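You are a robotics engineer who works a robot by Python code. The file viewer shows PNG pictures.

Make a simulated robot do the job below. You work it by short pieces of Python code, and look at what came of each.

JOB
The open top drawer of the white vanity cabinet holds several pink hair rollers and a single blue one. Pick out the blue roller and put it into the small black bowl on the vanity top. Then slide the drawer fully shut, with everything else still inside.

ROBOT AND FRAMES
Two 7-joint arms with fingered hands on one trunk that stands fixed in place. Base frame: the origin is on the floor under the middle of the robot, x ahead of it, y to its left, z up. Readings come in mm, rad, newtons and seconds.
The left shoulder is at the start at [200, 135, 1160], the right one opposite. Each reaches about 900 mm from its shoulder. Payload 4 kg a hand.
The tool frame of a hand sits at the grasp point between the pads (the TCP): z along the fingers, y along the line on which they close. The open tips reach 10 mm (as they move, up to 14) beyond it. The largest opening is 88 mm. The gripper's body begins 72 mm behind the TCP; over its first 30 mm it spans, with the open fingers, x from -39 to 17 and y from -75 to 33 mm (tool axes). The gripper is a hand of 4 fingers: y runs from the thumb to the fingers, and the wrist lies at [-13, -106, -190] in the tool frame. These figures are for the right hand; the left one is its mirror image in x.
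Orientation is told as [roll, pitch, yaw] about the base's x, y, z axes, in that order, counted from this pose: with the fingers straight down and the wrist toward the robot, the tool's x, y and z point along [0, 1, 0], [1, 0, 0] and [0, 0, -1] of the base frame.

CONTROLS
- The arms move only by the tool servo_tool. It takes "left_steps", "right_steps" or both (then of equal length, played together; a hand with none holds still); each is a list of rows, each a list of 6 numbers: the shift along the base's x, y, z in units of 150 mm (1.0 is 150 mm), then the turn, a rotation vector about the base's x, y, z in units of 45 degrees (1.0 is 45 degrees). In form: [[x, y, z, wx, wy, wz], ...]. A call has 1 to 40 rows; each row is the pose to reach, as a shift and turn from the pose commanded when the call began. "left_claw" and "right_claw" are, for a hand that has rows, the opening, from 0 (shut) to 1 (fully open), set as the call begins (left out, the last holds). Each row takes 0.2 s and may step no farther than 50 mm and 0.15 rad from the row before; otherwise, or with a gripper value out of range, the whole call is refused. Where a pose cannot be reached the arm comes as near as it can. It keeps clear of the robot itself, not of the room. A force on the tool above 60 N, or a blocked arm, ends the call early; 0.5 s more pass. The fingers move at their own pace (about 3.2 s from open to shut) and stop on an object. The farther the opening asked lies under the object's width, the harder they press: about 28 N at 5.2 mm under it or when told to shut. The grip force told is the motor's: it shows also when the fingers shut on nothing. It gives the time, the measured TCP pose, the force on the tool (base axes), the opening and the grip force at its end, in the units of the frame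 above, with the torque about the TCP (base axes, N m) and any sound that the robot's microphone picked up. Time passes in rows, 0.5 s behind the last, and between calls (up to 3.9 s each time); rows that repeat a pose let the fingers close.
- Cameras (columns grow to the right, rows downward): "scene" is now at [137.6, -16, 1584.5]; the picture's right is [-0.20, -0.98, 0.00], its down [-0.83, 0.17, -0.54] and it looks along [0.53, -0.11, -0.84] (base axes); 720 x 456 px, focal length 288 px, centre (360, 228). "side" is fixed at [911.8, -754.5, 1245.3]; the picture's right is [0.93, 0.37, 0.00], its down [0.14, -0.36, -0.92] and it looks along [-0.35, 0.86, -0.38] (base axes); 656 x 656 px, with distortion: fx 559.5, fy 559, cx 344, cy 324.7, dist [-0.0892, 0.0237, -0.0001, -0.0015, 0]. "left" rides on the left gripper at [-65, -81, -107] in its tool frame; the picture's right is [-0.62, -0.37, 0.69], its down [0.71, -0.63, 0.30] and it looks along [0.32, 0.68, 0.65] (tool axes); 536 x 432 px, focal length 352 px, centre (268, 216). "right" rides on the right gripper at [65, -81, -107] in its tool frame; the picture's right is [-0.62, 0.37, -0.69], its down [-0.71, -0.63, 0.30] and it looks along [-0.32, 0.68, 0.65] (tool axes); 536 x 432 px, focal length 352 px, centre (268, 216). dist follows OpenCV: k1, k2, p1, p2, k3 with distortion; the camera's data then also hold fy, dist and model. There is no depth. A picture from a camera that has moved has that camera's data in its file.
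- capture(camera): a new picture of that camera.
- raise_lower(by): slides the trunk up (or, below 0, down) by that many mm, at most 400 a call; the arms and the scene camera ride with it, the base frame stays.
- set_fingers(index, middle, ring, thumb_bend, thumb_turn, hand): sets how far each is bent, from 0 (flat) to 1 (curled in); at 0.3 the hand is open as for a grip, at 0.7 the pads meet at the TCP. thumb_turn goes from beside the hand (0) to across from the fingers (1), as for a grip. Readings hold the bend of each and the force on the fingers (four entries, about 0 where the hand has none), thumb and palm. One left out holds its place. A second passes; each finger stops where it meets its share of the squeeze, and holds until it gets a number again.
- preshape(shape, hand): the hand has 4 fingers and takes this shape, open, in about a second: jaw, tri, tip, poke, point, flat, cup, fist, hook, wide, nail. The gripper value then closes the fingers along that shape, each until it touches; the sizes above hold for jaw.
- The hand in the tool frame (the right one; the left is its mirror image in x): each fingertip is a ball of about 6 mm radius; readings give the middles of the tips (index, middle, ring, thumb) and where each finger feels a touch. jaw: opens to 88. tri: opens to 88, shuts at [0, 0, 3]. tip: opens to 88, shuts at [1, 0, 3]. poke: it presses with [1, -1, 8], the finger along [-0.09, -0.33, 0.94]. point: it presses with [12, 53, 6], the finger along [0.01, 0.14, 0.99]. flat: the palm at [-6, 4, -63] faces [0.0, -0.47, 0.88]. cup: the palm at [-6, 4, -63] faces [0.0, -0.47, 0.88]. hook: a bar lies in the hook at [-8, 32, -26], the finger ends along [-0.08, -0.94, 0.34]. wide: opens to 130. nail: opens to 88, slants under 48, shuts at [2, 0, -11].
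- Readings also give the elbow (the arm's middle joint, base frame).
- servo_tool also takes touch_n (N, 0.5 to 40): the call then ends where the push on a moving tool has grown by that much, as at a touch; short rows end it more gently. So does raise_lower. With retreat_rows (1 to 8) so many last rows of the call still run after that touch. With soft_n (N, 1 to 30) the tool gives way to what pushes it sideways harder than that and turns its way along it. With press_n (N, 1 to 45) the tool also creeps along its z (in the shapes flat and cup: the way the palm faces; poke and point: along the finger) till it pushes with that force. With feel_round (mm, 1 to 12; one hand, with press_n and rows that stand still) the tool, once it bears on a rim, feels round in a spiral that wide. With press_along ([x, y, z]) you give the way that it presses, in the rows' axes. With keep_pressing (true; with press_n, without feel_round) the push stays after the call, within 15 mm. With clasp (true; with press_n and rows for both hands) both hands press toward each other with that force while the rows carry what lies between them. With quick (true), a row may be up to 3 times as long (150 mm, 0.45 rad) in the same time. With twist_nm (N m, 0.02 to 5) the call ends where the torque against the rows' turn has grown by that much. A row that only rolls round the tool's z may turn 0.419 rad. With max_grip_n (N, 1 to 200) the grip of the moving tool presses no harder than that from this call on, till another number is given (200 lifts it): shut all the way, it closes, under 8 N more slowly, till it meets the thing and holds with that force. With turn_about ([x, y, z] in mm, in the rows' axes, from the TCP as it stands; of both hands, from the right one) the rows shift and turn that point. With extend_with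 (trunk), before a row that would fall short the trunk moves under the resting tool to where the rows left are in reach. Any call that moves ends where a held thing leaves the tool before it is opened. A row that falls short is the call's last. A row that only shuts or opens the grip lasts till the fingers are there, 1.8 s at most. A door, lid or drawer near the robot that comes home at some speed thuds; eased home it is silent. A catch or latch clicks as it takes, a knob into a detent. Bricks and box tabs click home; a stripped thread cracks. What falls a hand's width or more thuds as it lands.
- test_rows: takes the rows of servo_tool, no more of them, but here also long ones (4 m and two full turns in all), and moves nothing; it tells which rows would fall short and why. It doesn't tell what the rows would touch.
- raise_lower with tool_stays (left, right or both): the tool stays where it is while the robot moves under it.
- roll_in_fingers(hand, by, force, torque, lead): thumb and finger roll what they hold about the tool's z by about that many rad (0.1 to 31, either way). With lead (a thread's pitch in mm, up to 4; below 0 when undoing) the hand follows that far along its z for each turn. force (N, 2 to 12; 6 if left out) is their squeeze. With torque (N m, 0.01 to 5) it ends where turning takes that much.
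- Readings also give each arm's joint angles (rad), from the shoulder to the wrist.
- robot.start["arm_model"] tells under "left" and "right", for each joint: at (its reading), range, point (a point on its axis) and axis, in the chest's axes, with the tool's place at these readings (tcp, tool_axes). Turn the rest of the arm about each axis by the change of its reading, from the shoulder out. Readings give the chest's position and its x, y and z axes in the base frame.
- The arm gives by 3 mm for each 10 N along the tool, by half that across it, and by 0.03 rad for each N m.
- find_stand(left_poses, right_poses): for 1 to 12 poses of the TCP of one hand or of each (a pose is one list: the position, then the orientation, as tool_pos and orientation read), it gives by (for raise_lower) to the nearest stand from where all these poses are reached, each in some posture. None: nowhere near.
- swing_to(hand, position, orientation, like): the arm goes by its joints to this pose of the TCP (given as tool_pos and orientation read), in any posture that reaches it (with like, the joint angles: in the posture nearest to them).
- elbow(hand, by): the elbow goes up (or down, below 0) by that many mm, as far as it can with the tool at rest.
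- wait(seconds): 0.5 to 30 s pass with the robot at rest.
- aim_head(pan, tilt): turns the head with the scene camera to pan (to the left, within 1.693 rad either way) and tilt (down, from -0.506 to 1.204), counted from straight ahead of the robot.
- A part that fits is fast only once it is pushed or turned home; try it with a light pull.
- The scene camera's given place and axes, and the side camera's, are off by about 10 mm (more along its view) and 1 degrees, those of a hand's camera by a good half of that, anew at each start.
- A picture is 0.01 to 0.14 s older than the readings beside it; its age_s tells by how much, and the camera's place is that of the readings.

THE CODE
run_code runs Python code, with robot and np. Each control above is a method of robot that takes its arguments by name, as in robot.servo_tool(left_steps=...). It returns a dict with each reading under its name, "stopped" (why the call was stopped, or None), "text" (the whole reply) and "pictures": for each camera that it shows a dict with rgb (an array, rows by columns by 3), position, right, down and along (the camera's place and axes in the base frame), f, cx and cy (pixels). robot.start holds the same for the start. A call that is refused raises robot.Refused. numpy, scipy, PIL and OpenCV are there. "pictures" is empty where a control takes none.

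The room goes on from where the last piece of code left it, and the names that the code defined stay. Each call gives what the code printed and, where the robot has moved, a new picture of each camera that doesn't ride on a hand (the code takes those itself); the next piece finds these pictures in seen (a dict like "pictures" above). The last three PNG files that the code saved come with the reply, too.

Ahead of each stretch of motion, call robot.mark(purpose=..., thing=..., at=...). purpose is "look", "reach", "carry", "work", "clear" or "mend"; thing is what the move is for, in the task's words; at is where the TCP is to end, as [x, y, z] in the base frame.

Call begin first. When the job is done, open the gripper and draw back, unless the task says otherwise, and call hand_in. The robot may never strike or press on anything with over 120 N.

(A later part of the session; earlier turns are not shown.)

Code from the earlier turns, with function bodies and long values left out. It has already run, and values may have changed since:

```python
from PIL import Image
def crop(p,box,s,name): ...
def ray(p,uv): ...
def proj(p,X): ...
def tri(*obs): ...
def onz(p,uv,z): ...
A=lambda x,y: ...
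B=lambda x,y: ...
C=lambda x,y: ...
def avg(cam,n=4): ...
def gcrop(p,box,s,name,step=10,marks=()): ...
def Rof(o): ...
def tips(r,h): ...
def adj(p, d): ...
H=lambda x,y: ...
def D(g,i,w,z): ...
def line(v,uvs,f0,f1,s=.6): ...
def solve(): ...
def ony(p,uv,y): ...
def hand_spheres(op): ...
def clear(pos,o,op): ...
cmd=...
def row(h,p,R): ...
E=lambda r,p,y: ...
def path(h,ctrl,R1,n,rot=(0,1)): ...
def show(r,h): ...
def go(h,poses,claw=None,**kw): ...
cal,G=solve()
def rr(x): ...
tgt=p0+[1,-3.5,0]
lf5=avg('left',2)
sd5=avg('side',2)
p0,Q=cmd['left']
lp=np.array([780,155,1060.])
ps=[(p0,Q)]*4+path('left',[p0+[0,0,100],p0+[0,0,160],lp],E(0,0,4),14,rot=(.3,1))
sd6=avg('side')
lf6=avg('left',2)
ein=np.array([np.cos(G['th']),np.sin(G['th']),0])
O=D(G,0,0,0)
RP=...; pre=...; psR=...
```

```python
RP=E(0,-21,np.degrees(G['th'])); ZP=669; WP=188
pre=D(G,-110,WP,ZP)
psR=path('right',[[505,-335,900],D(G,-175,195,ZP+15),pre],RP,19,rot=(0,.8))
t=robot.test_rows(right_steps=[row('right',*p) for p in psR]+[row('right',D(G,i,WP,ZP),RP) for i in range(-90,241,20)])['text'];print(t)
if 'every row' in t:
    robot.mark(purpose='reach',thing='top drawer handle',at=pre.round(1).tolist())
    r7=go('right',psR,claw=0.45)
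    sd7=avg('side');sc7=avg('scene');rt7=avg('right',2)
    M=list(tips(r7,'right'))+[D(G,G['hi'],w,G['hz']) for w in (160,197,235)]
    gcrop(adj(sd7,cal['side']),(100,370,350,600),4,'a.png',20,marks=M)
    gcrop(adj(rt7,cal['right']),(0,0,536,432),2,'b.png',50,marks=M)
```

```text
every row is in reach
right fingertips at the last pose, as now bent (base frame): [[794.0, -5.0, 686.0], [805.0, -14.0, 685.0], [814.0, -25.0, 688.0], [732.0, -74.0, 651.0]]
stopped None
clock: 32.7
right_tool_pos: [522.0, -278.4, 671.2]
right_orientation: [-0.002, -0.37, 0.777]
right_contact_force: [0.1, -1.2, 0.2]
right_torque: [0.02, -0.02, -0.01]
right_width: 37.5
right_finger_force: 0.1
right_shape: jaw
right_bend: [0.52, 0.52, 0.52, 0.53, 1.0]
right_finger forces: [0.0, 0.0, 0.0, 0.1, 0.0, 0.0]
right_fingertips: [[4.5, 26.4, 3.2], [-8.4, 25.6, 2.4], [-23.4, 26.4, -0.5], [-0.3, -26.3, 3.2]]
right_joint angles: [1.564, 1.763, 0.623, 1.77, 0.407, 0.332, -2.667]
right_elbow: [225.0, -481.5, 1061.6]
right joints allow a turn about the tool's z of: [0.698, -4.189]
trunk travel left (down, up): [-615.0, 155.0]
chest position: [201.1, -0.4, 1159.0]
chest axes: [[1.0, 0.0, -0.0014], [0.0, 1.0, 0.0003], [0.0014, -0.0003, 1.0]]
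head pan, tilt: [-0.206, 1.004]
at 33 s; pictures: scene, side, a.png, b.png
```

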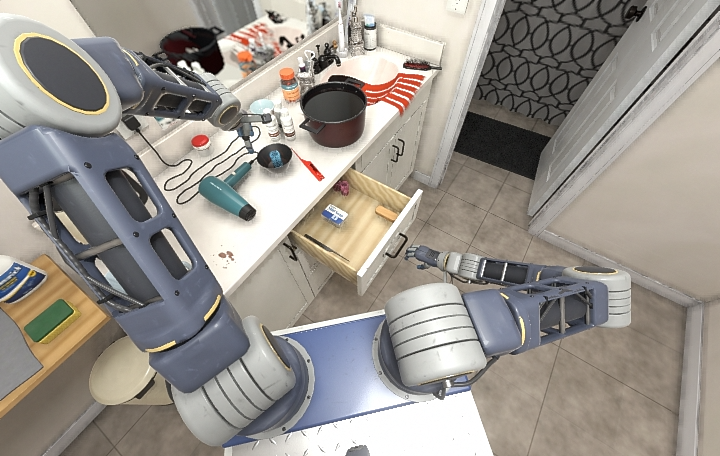

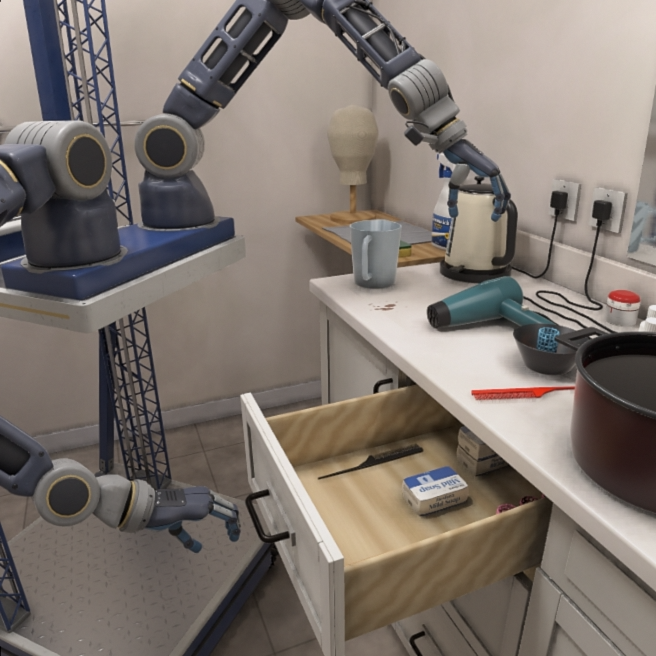

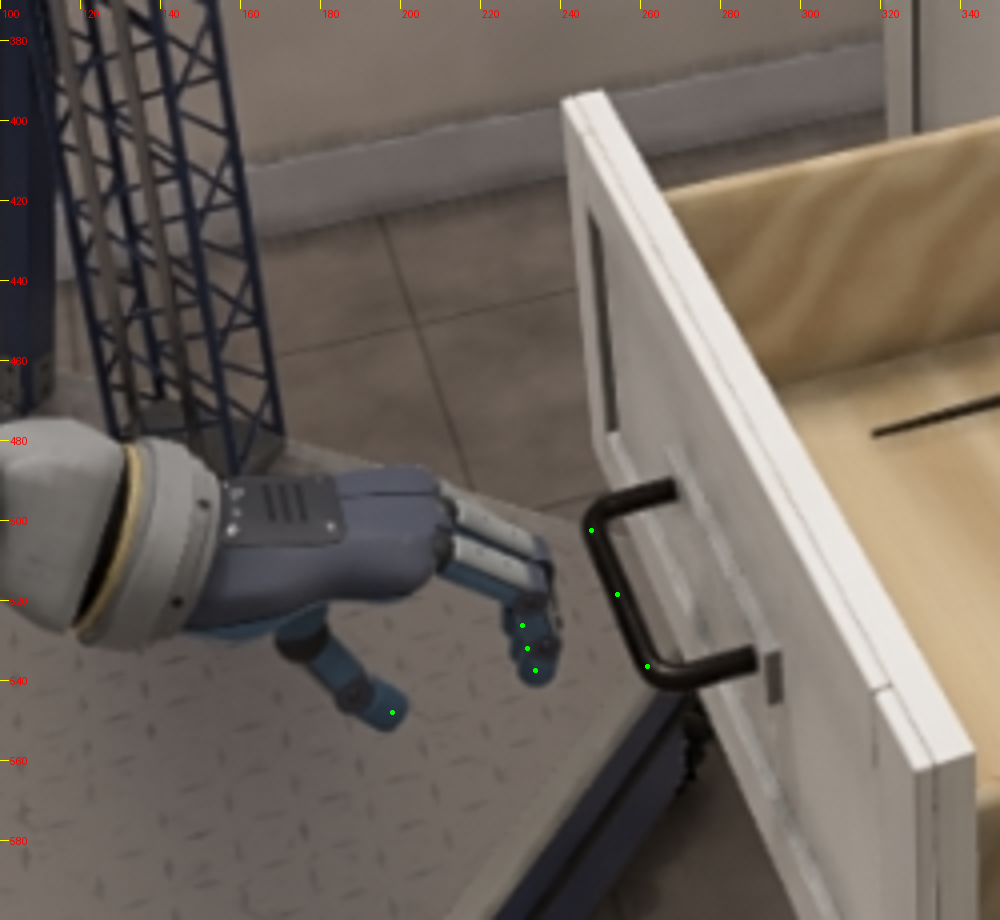

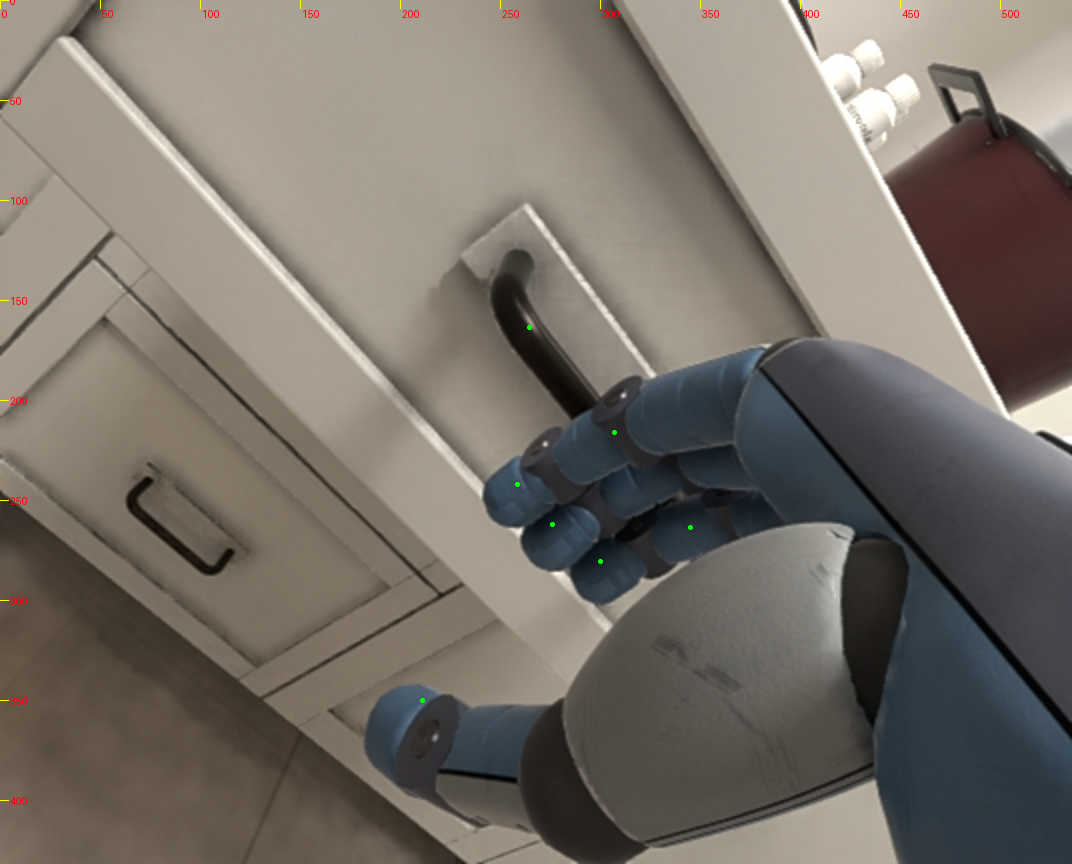

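```python
p0,Q=cmd['right']
st=np.array([3,5,5,5,5,6,8,10,12,14]+[15]*12+[14,11,8,5,3]);s=np.cumsum(st);print(len(s),s[-1])
ps=[(p0+ein*d-[0,0,min(3,d/4)],Q) for d in s]
t=robot.test_rows(right_steps=[row('right',*p) for p in ps]+[row('right',ps[-1][0]+ein*50,Q)])['text'];print(t)
if 'every row' in t:
    robot.mark(purpose='work',thing='top drawer',at=D(G,215,WP,ZP).round(1).tolist())
    r8=go('right',ps)
    rt8=avg('right',2);gcrop(adj(rt8,cal['right']),(0,0,536,432),2,'b.png',50)
    print((np.array(r8['right_tool_pos'])-O)@ein)
```

```text
27 294
every row is in reach
right fingertips at the last pose, as now bent (base frame): [[782.0, -17.0, 673.0], [791.0, -28.0, 673.0], [801.0, -38.0, 676.0], [751.0, -55.0, 655.0]]
stopped None
clock: 38.5
right_tool_pos: [732.6, -75.1, 667.7]
right_orientation: [0.003, -0.371, 0.782]
right_contact_force: [-3.3, -2.3, -1.2]
right_torque: [0.09, -0.07, -0.04]
right_width: 38.5
right_finger_force: 0.0
right_shape: jaw
right_bend: [0.52, 0.52, 0.52, 0.53, 1.0]
right_finger forces: [0.0, 4.0, 0.0, 0.1, 0.0, 0.1]
right_fingertips: [[4.5, 26.4, 3.2], [-9.2, 26.0, 2.9], [-23.4, 26.4, -0.5], [-0.3, -26.3, 3.2]]
right_touch: [-, [-9.0, 45.1, -10.5], -, -]
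right_joint angles: [0.937, 2.028, 1.023, 1.473, 0.445, -0.024, -2.482]
right_elbow: [413.4, -373.2, 982.6]
right joints allow a turn about the tool's z of: [0.0, -2.793]
trunk travel left (down, up): [-615.0, 155.0]
chest position: [201.3, -0.2, 1159.0]
chest axes: [[1.0, 0.0, -0.0016], [0.0, 1.0, 0.0002], [0.0016, -0.0002, 1.0]]
head pan, tilt: [-0.206, 1.004]
182.5653968575491
at 39 s; pictures: scene, side, b.png
```

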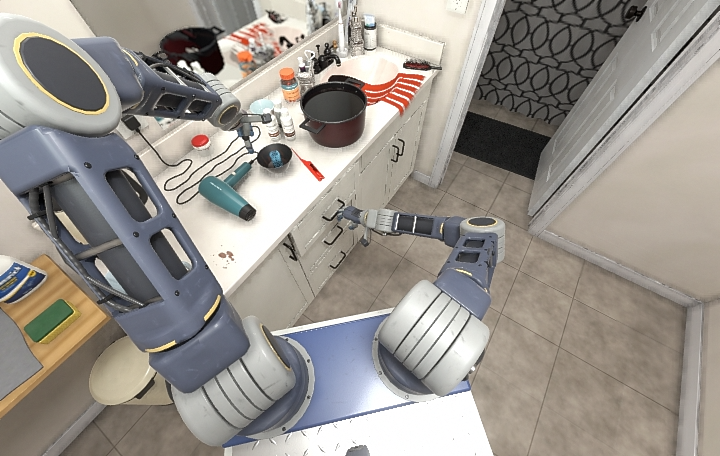

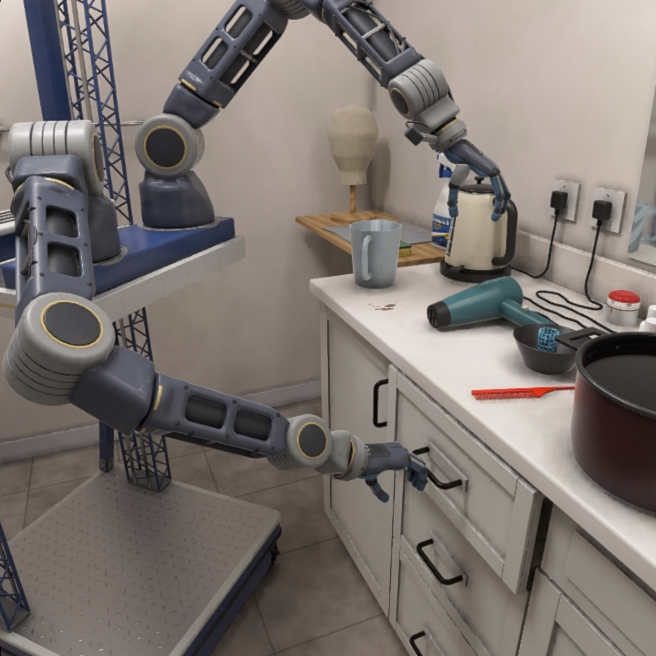

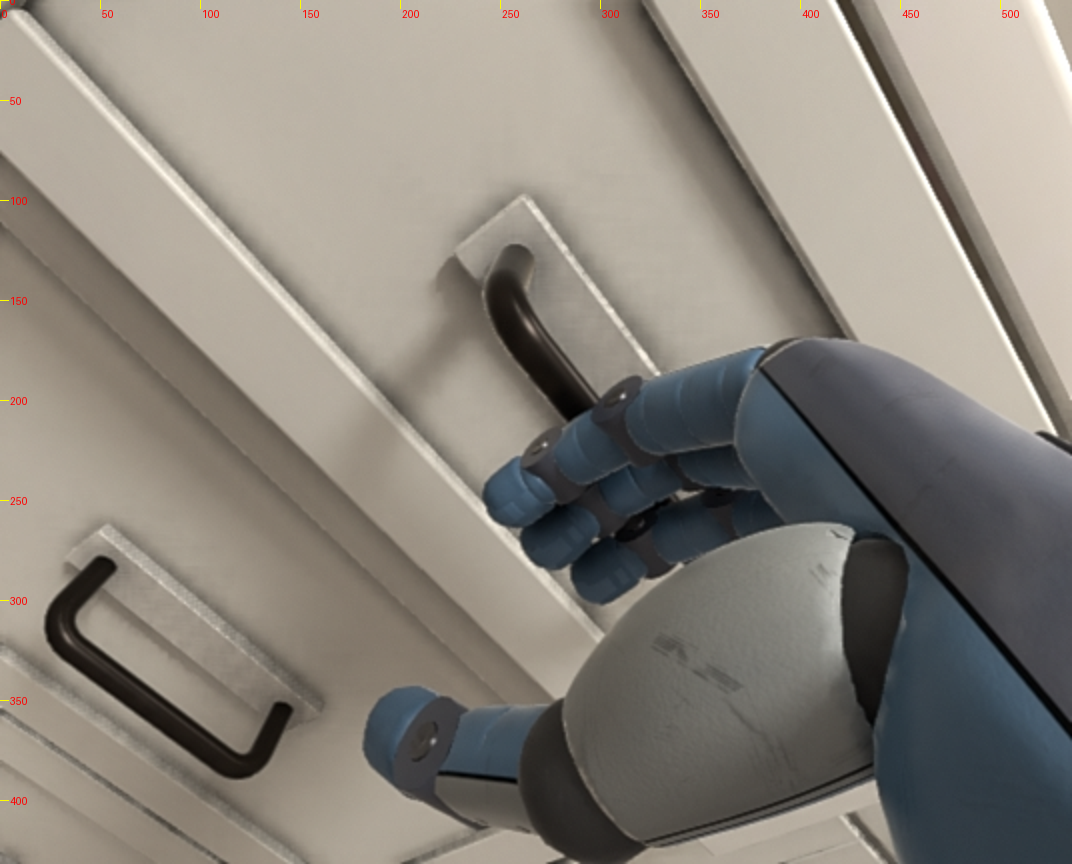

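```python
p0,Q=cmd['right']
s=np.cumsum([3,4,4,4,3,3]+[2]*13)
r9=go('right',[(p0+ein*d,Q) for d in s],touch_n=9)
print((np.array(r9['right_tool_pos'])-O)@ein)
rt9=avg('right',2);sd9=avg('side')
gcrop(adj(rt9,cal['right']),(0,0,536,432),2,'b.png',50)
gcrop(sd9,(350,340,620,656),3.3,'a.png',20)
```

```text
stopped stopped in row 11 (right hand): the force on the tool changed by as much as was asked; the commanded pose now lies on the row's line, as far along as the tool got
clock: 41.3
right_tool_pos: [749.1, -57.7, 666.3]
right_orientation: [-0.001, -0.381, 0.779]
right_contact_force: [-5.1, -3.8, -0.1]
right_torque: [0.12, -0.18, -0.02]
right_width: 38.7
right_finger_force: 0.0
right_shape: jaw
right_bend: [0.52, 0.53, 0.52, 0.53, 1.0]
right_finger forces: [0.0, 6.7, 0.0, 0.0, 0.0, 0.0]
right_fingertips: [[4.5, 26.4, 3.2], [-9.1, 24.7, 2.9], [-23.4, 26.4, -0.5], [-0.3, -26.3, 3.2]]
right_touch: [-, [-10.4, 44.7, -11.0], -, -]
right_joint angles: [0.871, 2.047, 1.059, 1.414, 0.438, -0.021, -2.464]
right_elbow: [423.2, -349.9, 980.7]
right joints allow a turn about the tool's z of: [0.0, -2.443]
trunk travel left (down, up): [-616.0, 154.0]
chest position: [201.3, -0.2, 1159.0]
chest axes: [[1.0, 0.0001, -0.0015], [-0.0001, 1.0, 0.0002], [0.0015, -0.0002, 1.0]]
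head pan, tilt: [-0.206, 1.004]
heard: thud
stopped in row 11 (right hand): the force on the tool changed by as much as was asked; the commanded pose now lies on the row's line, as far along as the tool got
206.53328344532846
at 41 s; pictures: scene, side, b.png, a.png
```

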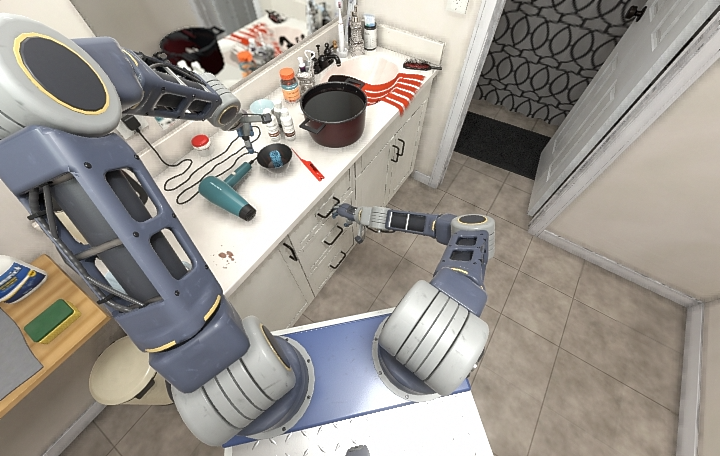

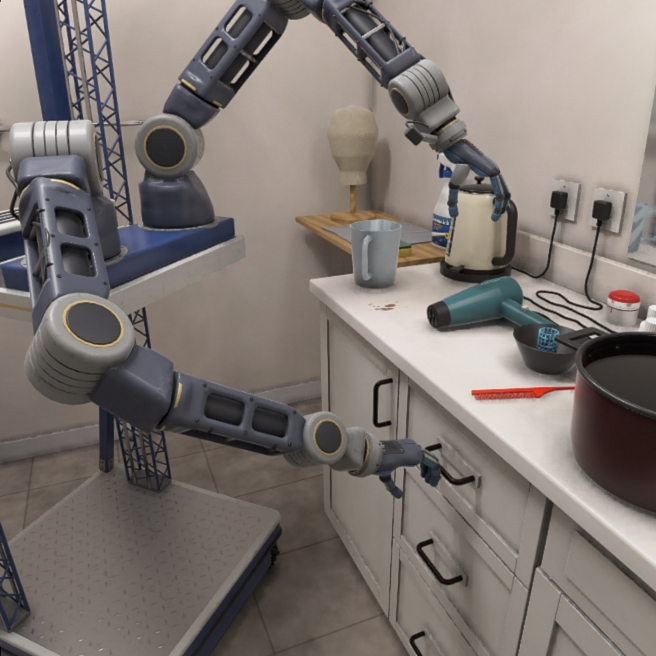

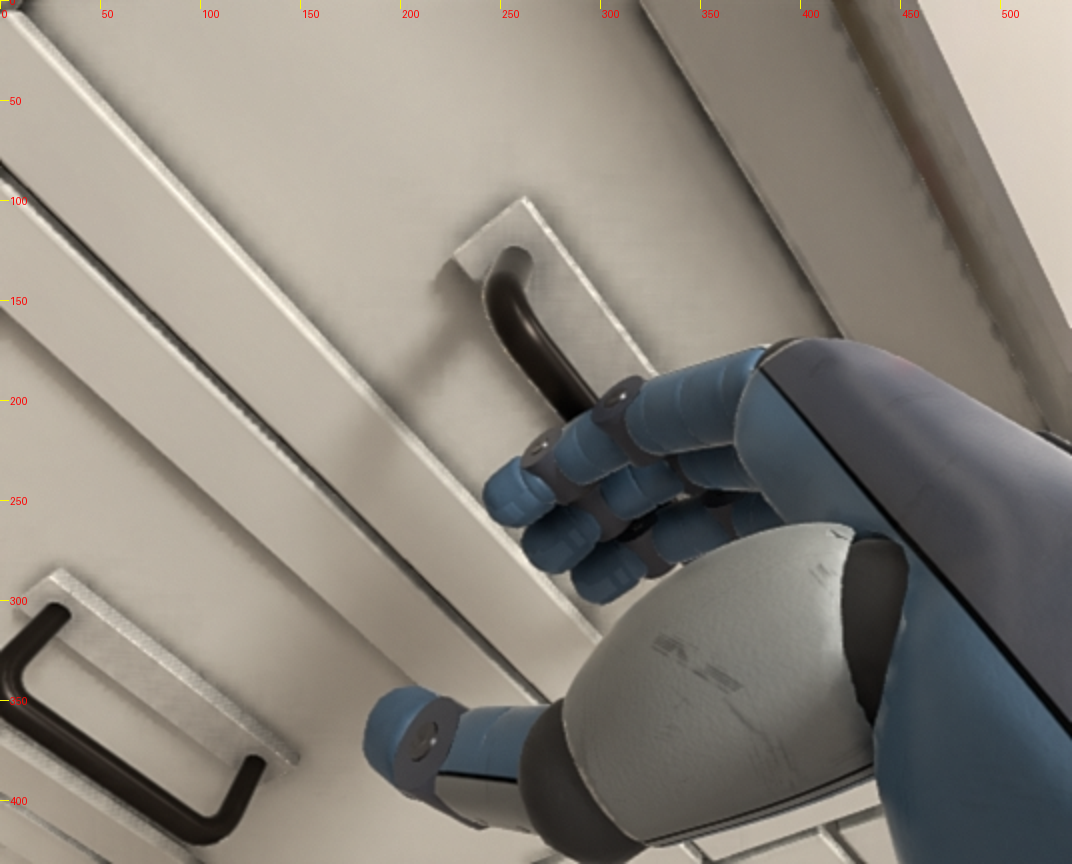

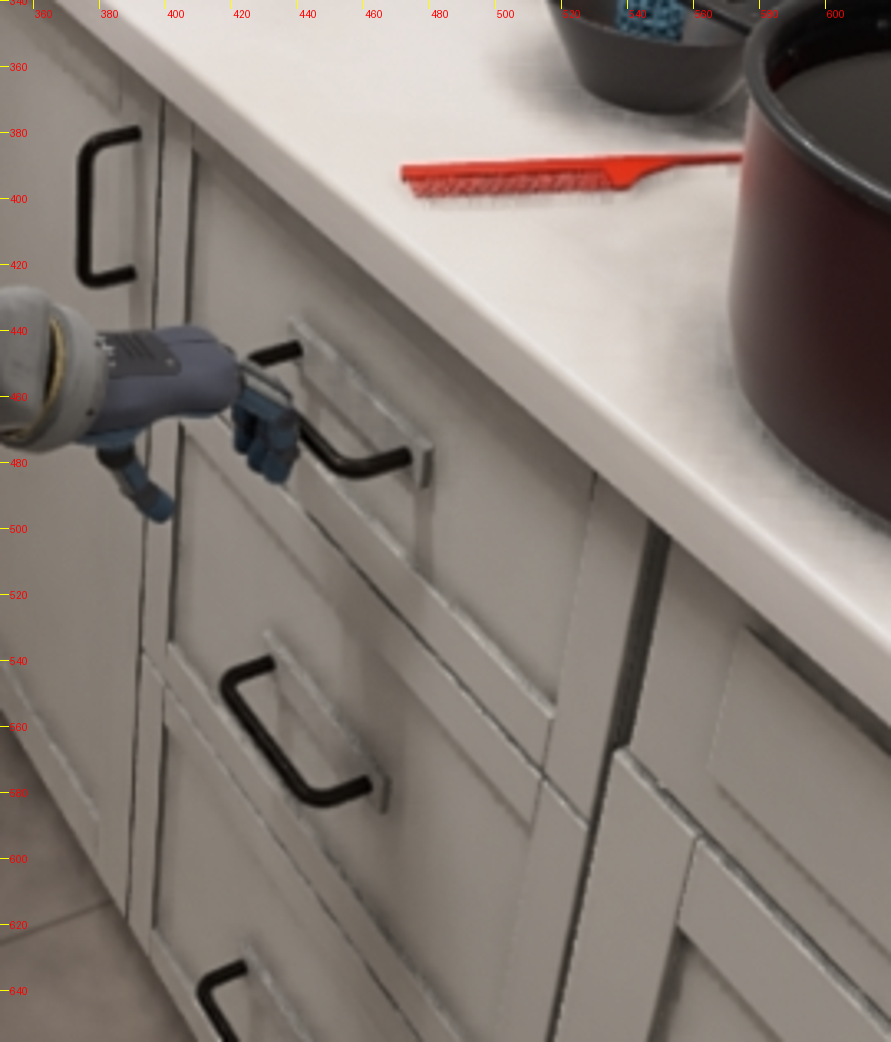

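```python
p0,Q=cmd['right']; end=p0-ein*150+[0,0,50]
robot.mark(purpose='clear',thing='top drawer',at=end.round(1).tolist())
r10=go('right',path('right',[p0-ein*70,end],None,8),claw=0.9)
rt10=avg('right',3);sd10=avg('side');lf10=avg('left',2)
gcrop(rt10,(0,0,536,432),2,'b.png',50)
gcrop(sd10,(460,480,620,656),5.5,'a.png',20)
gcrop(lf10,(0,0,536,432),1.5,'c.png',50)
```

```text
stopped None
clock: 43.3
right_tool_pos: [644.3, -161.4, 718.1]
right_orientation: [0.002, -0.372, 0.779]
right_contact_force: [-0.6, 0.7, -0.8]
right_torque: [-0.04, -0.01, 0.01]
right_width: 79.6
right_finger_force: 0.1
right_shape: jaw
right_bend: [0.34, 0.33, 0.34, 0.33, 0.97]
right_finger forces: [0.0, 0.0, 0.1, 0.1, 0.1, 0.0]
right_fingertips: [[5.1, 46.2, 2.3], [-9.8, 46.3, 3.6], [-22.5, 45.3, 0.9], [-0.2, -45.4, 2.8]]
right_joint angles: [1.281, 1.848, 0.887, 1.826, 0.363, -0.01, -2.44]
right_elbow: [326.8, -453.2, 1040.4]
right joints allow a turn about the tool's z of: [0.349, -4.712]
trunk travel left (down, up): [-616.0, 154.0]
chest position: [201.3, -0.3, 1159.0]
chest axes: [[1.0, 0.0, -0.0015], [0.0, 1.0, 0.0002], [0.0015, -0.0002, 1.0]]
head pan, tilt: [-0.206, 1.004]
at 43 s; pictures: scene, side, b.png, a.png, c.png
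```

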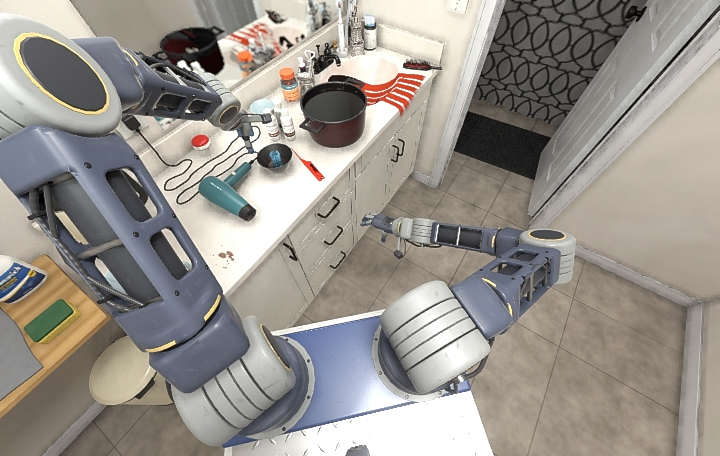

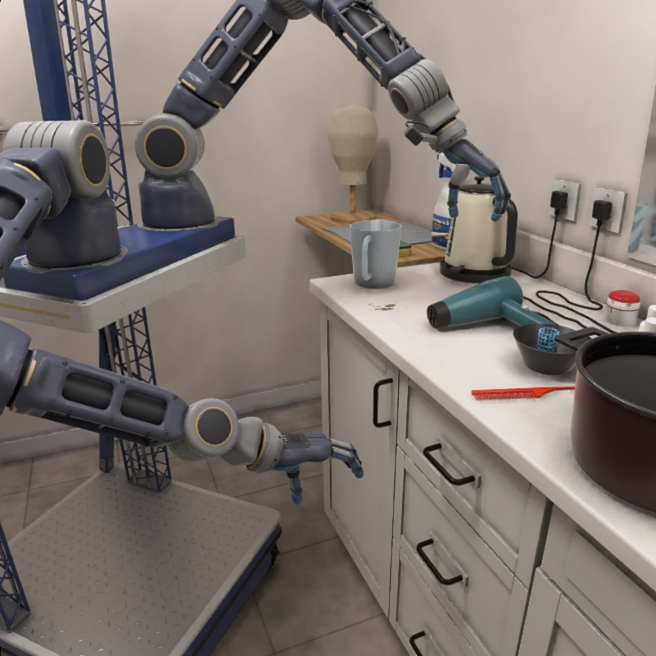

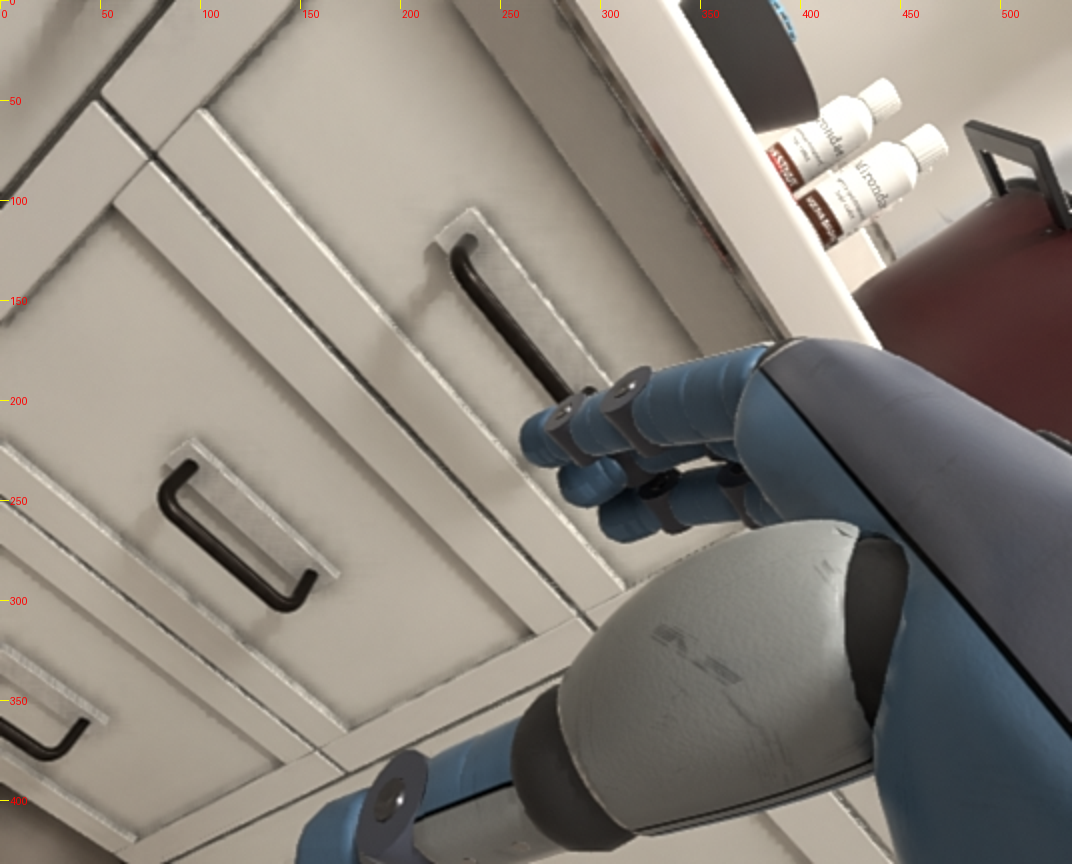

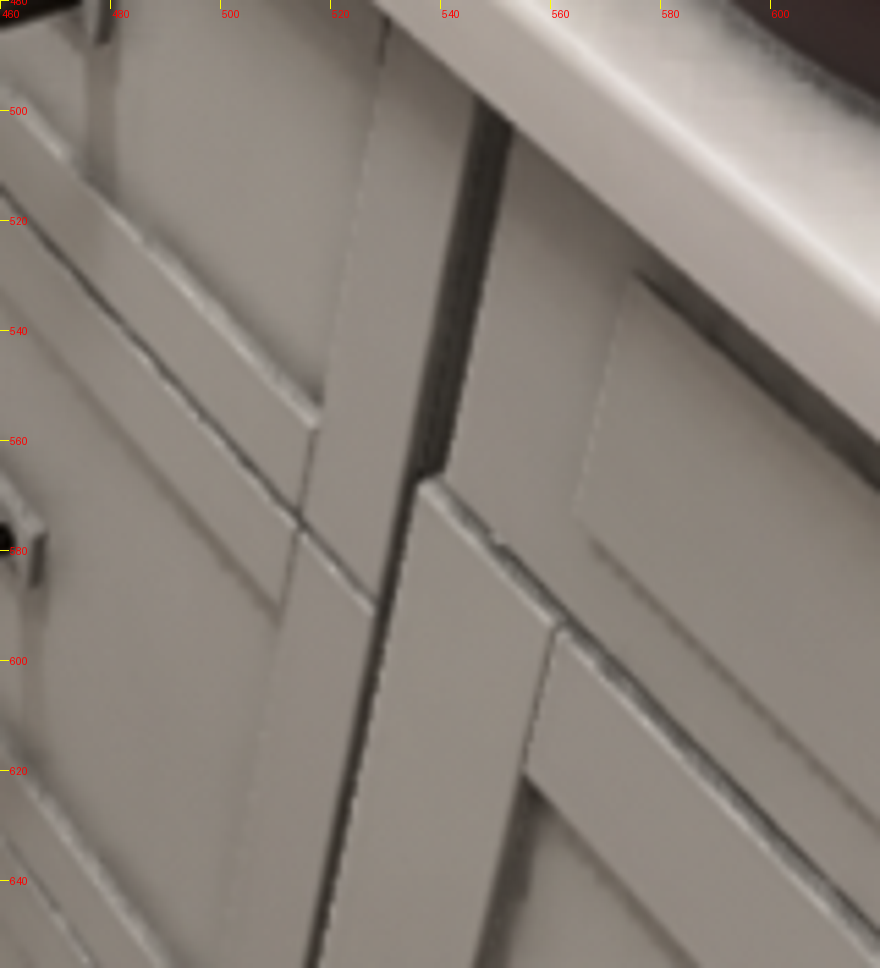

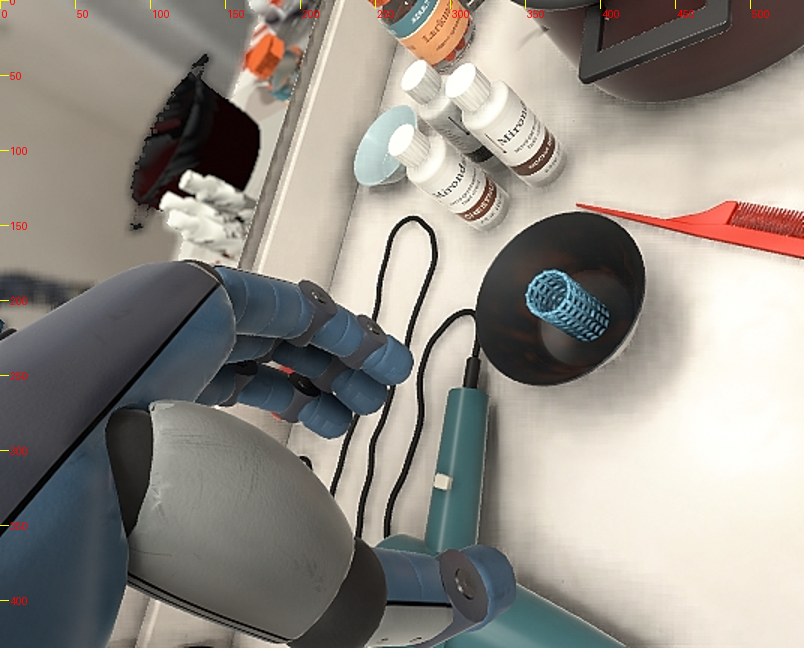

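```python
ims=[lf6,lf10]+[avg('left',1) for i in range(4)]
W=np.concatenate([p['rgb'][135:265,310:440] for p in ims],1)
W=np.concatenate([W[:,:390],W[:,390:]],0)
Image.fromarray(W).resize((1170,780),Image.BICUBIC).save('a.png')
for p in ims:
    a=p['rgb'][165:240,340:420].astype(int); m=(a[...,2]-a[...,0])>20; print(np.argwhere(m).mean(0).round(2),m.sum())
```

```text
[37.43 37.49] 1636
[37.8  36.76] 1653
[37.63 36.53] 1626
[37.68 36.59] 1635
[37.54 36.41] 1616
[37.62 36.53] 1627
at 43 s; pictures: a.png
```

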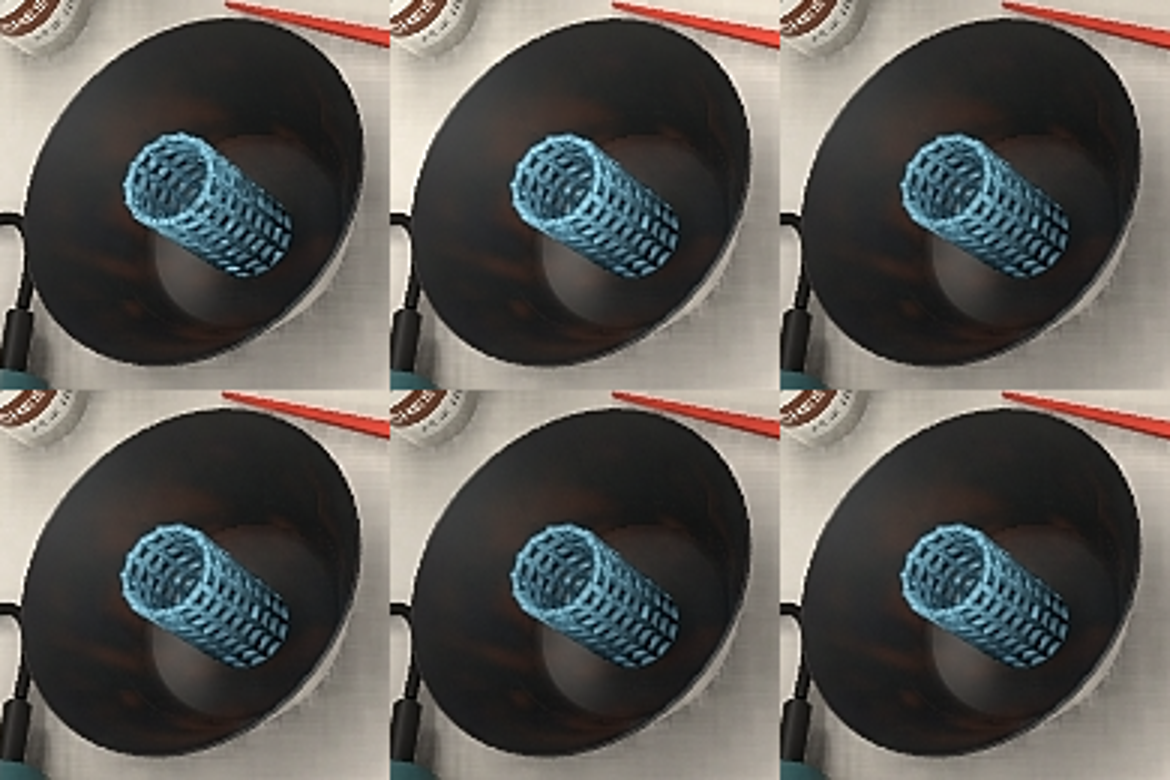

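Request:
hand_in()

```text
Handed in.
```

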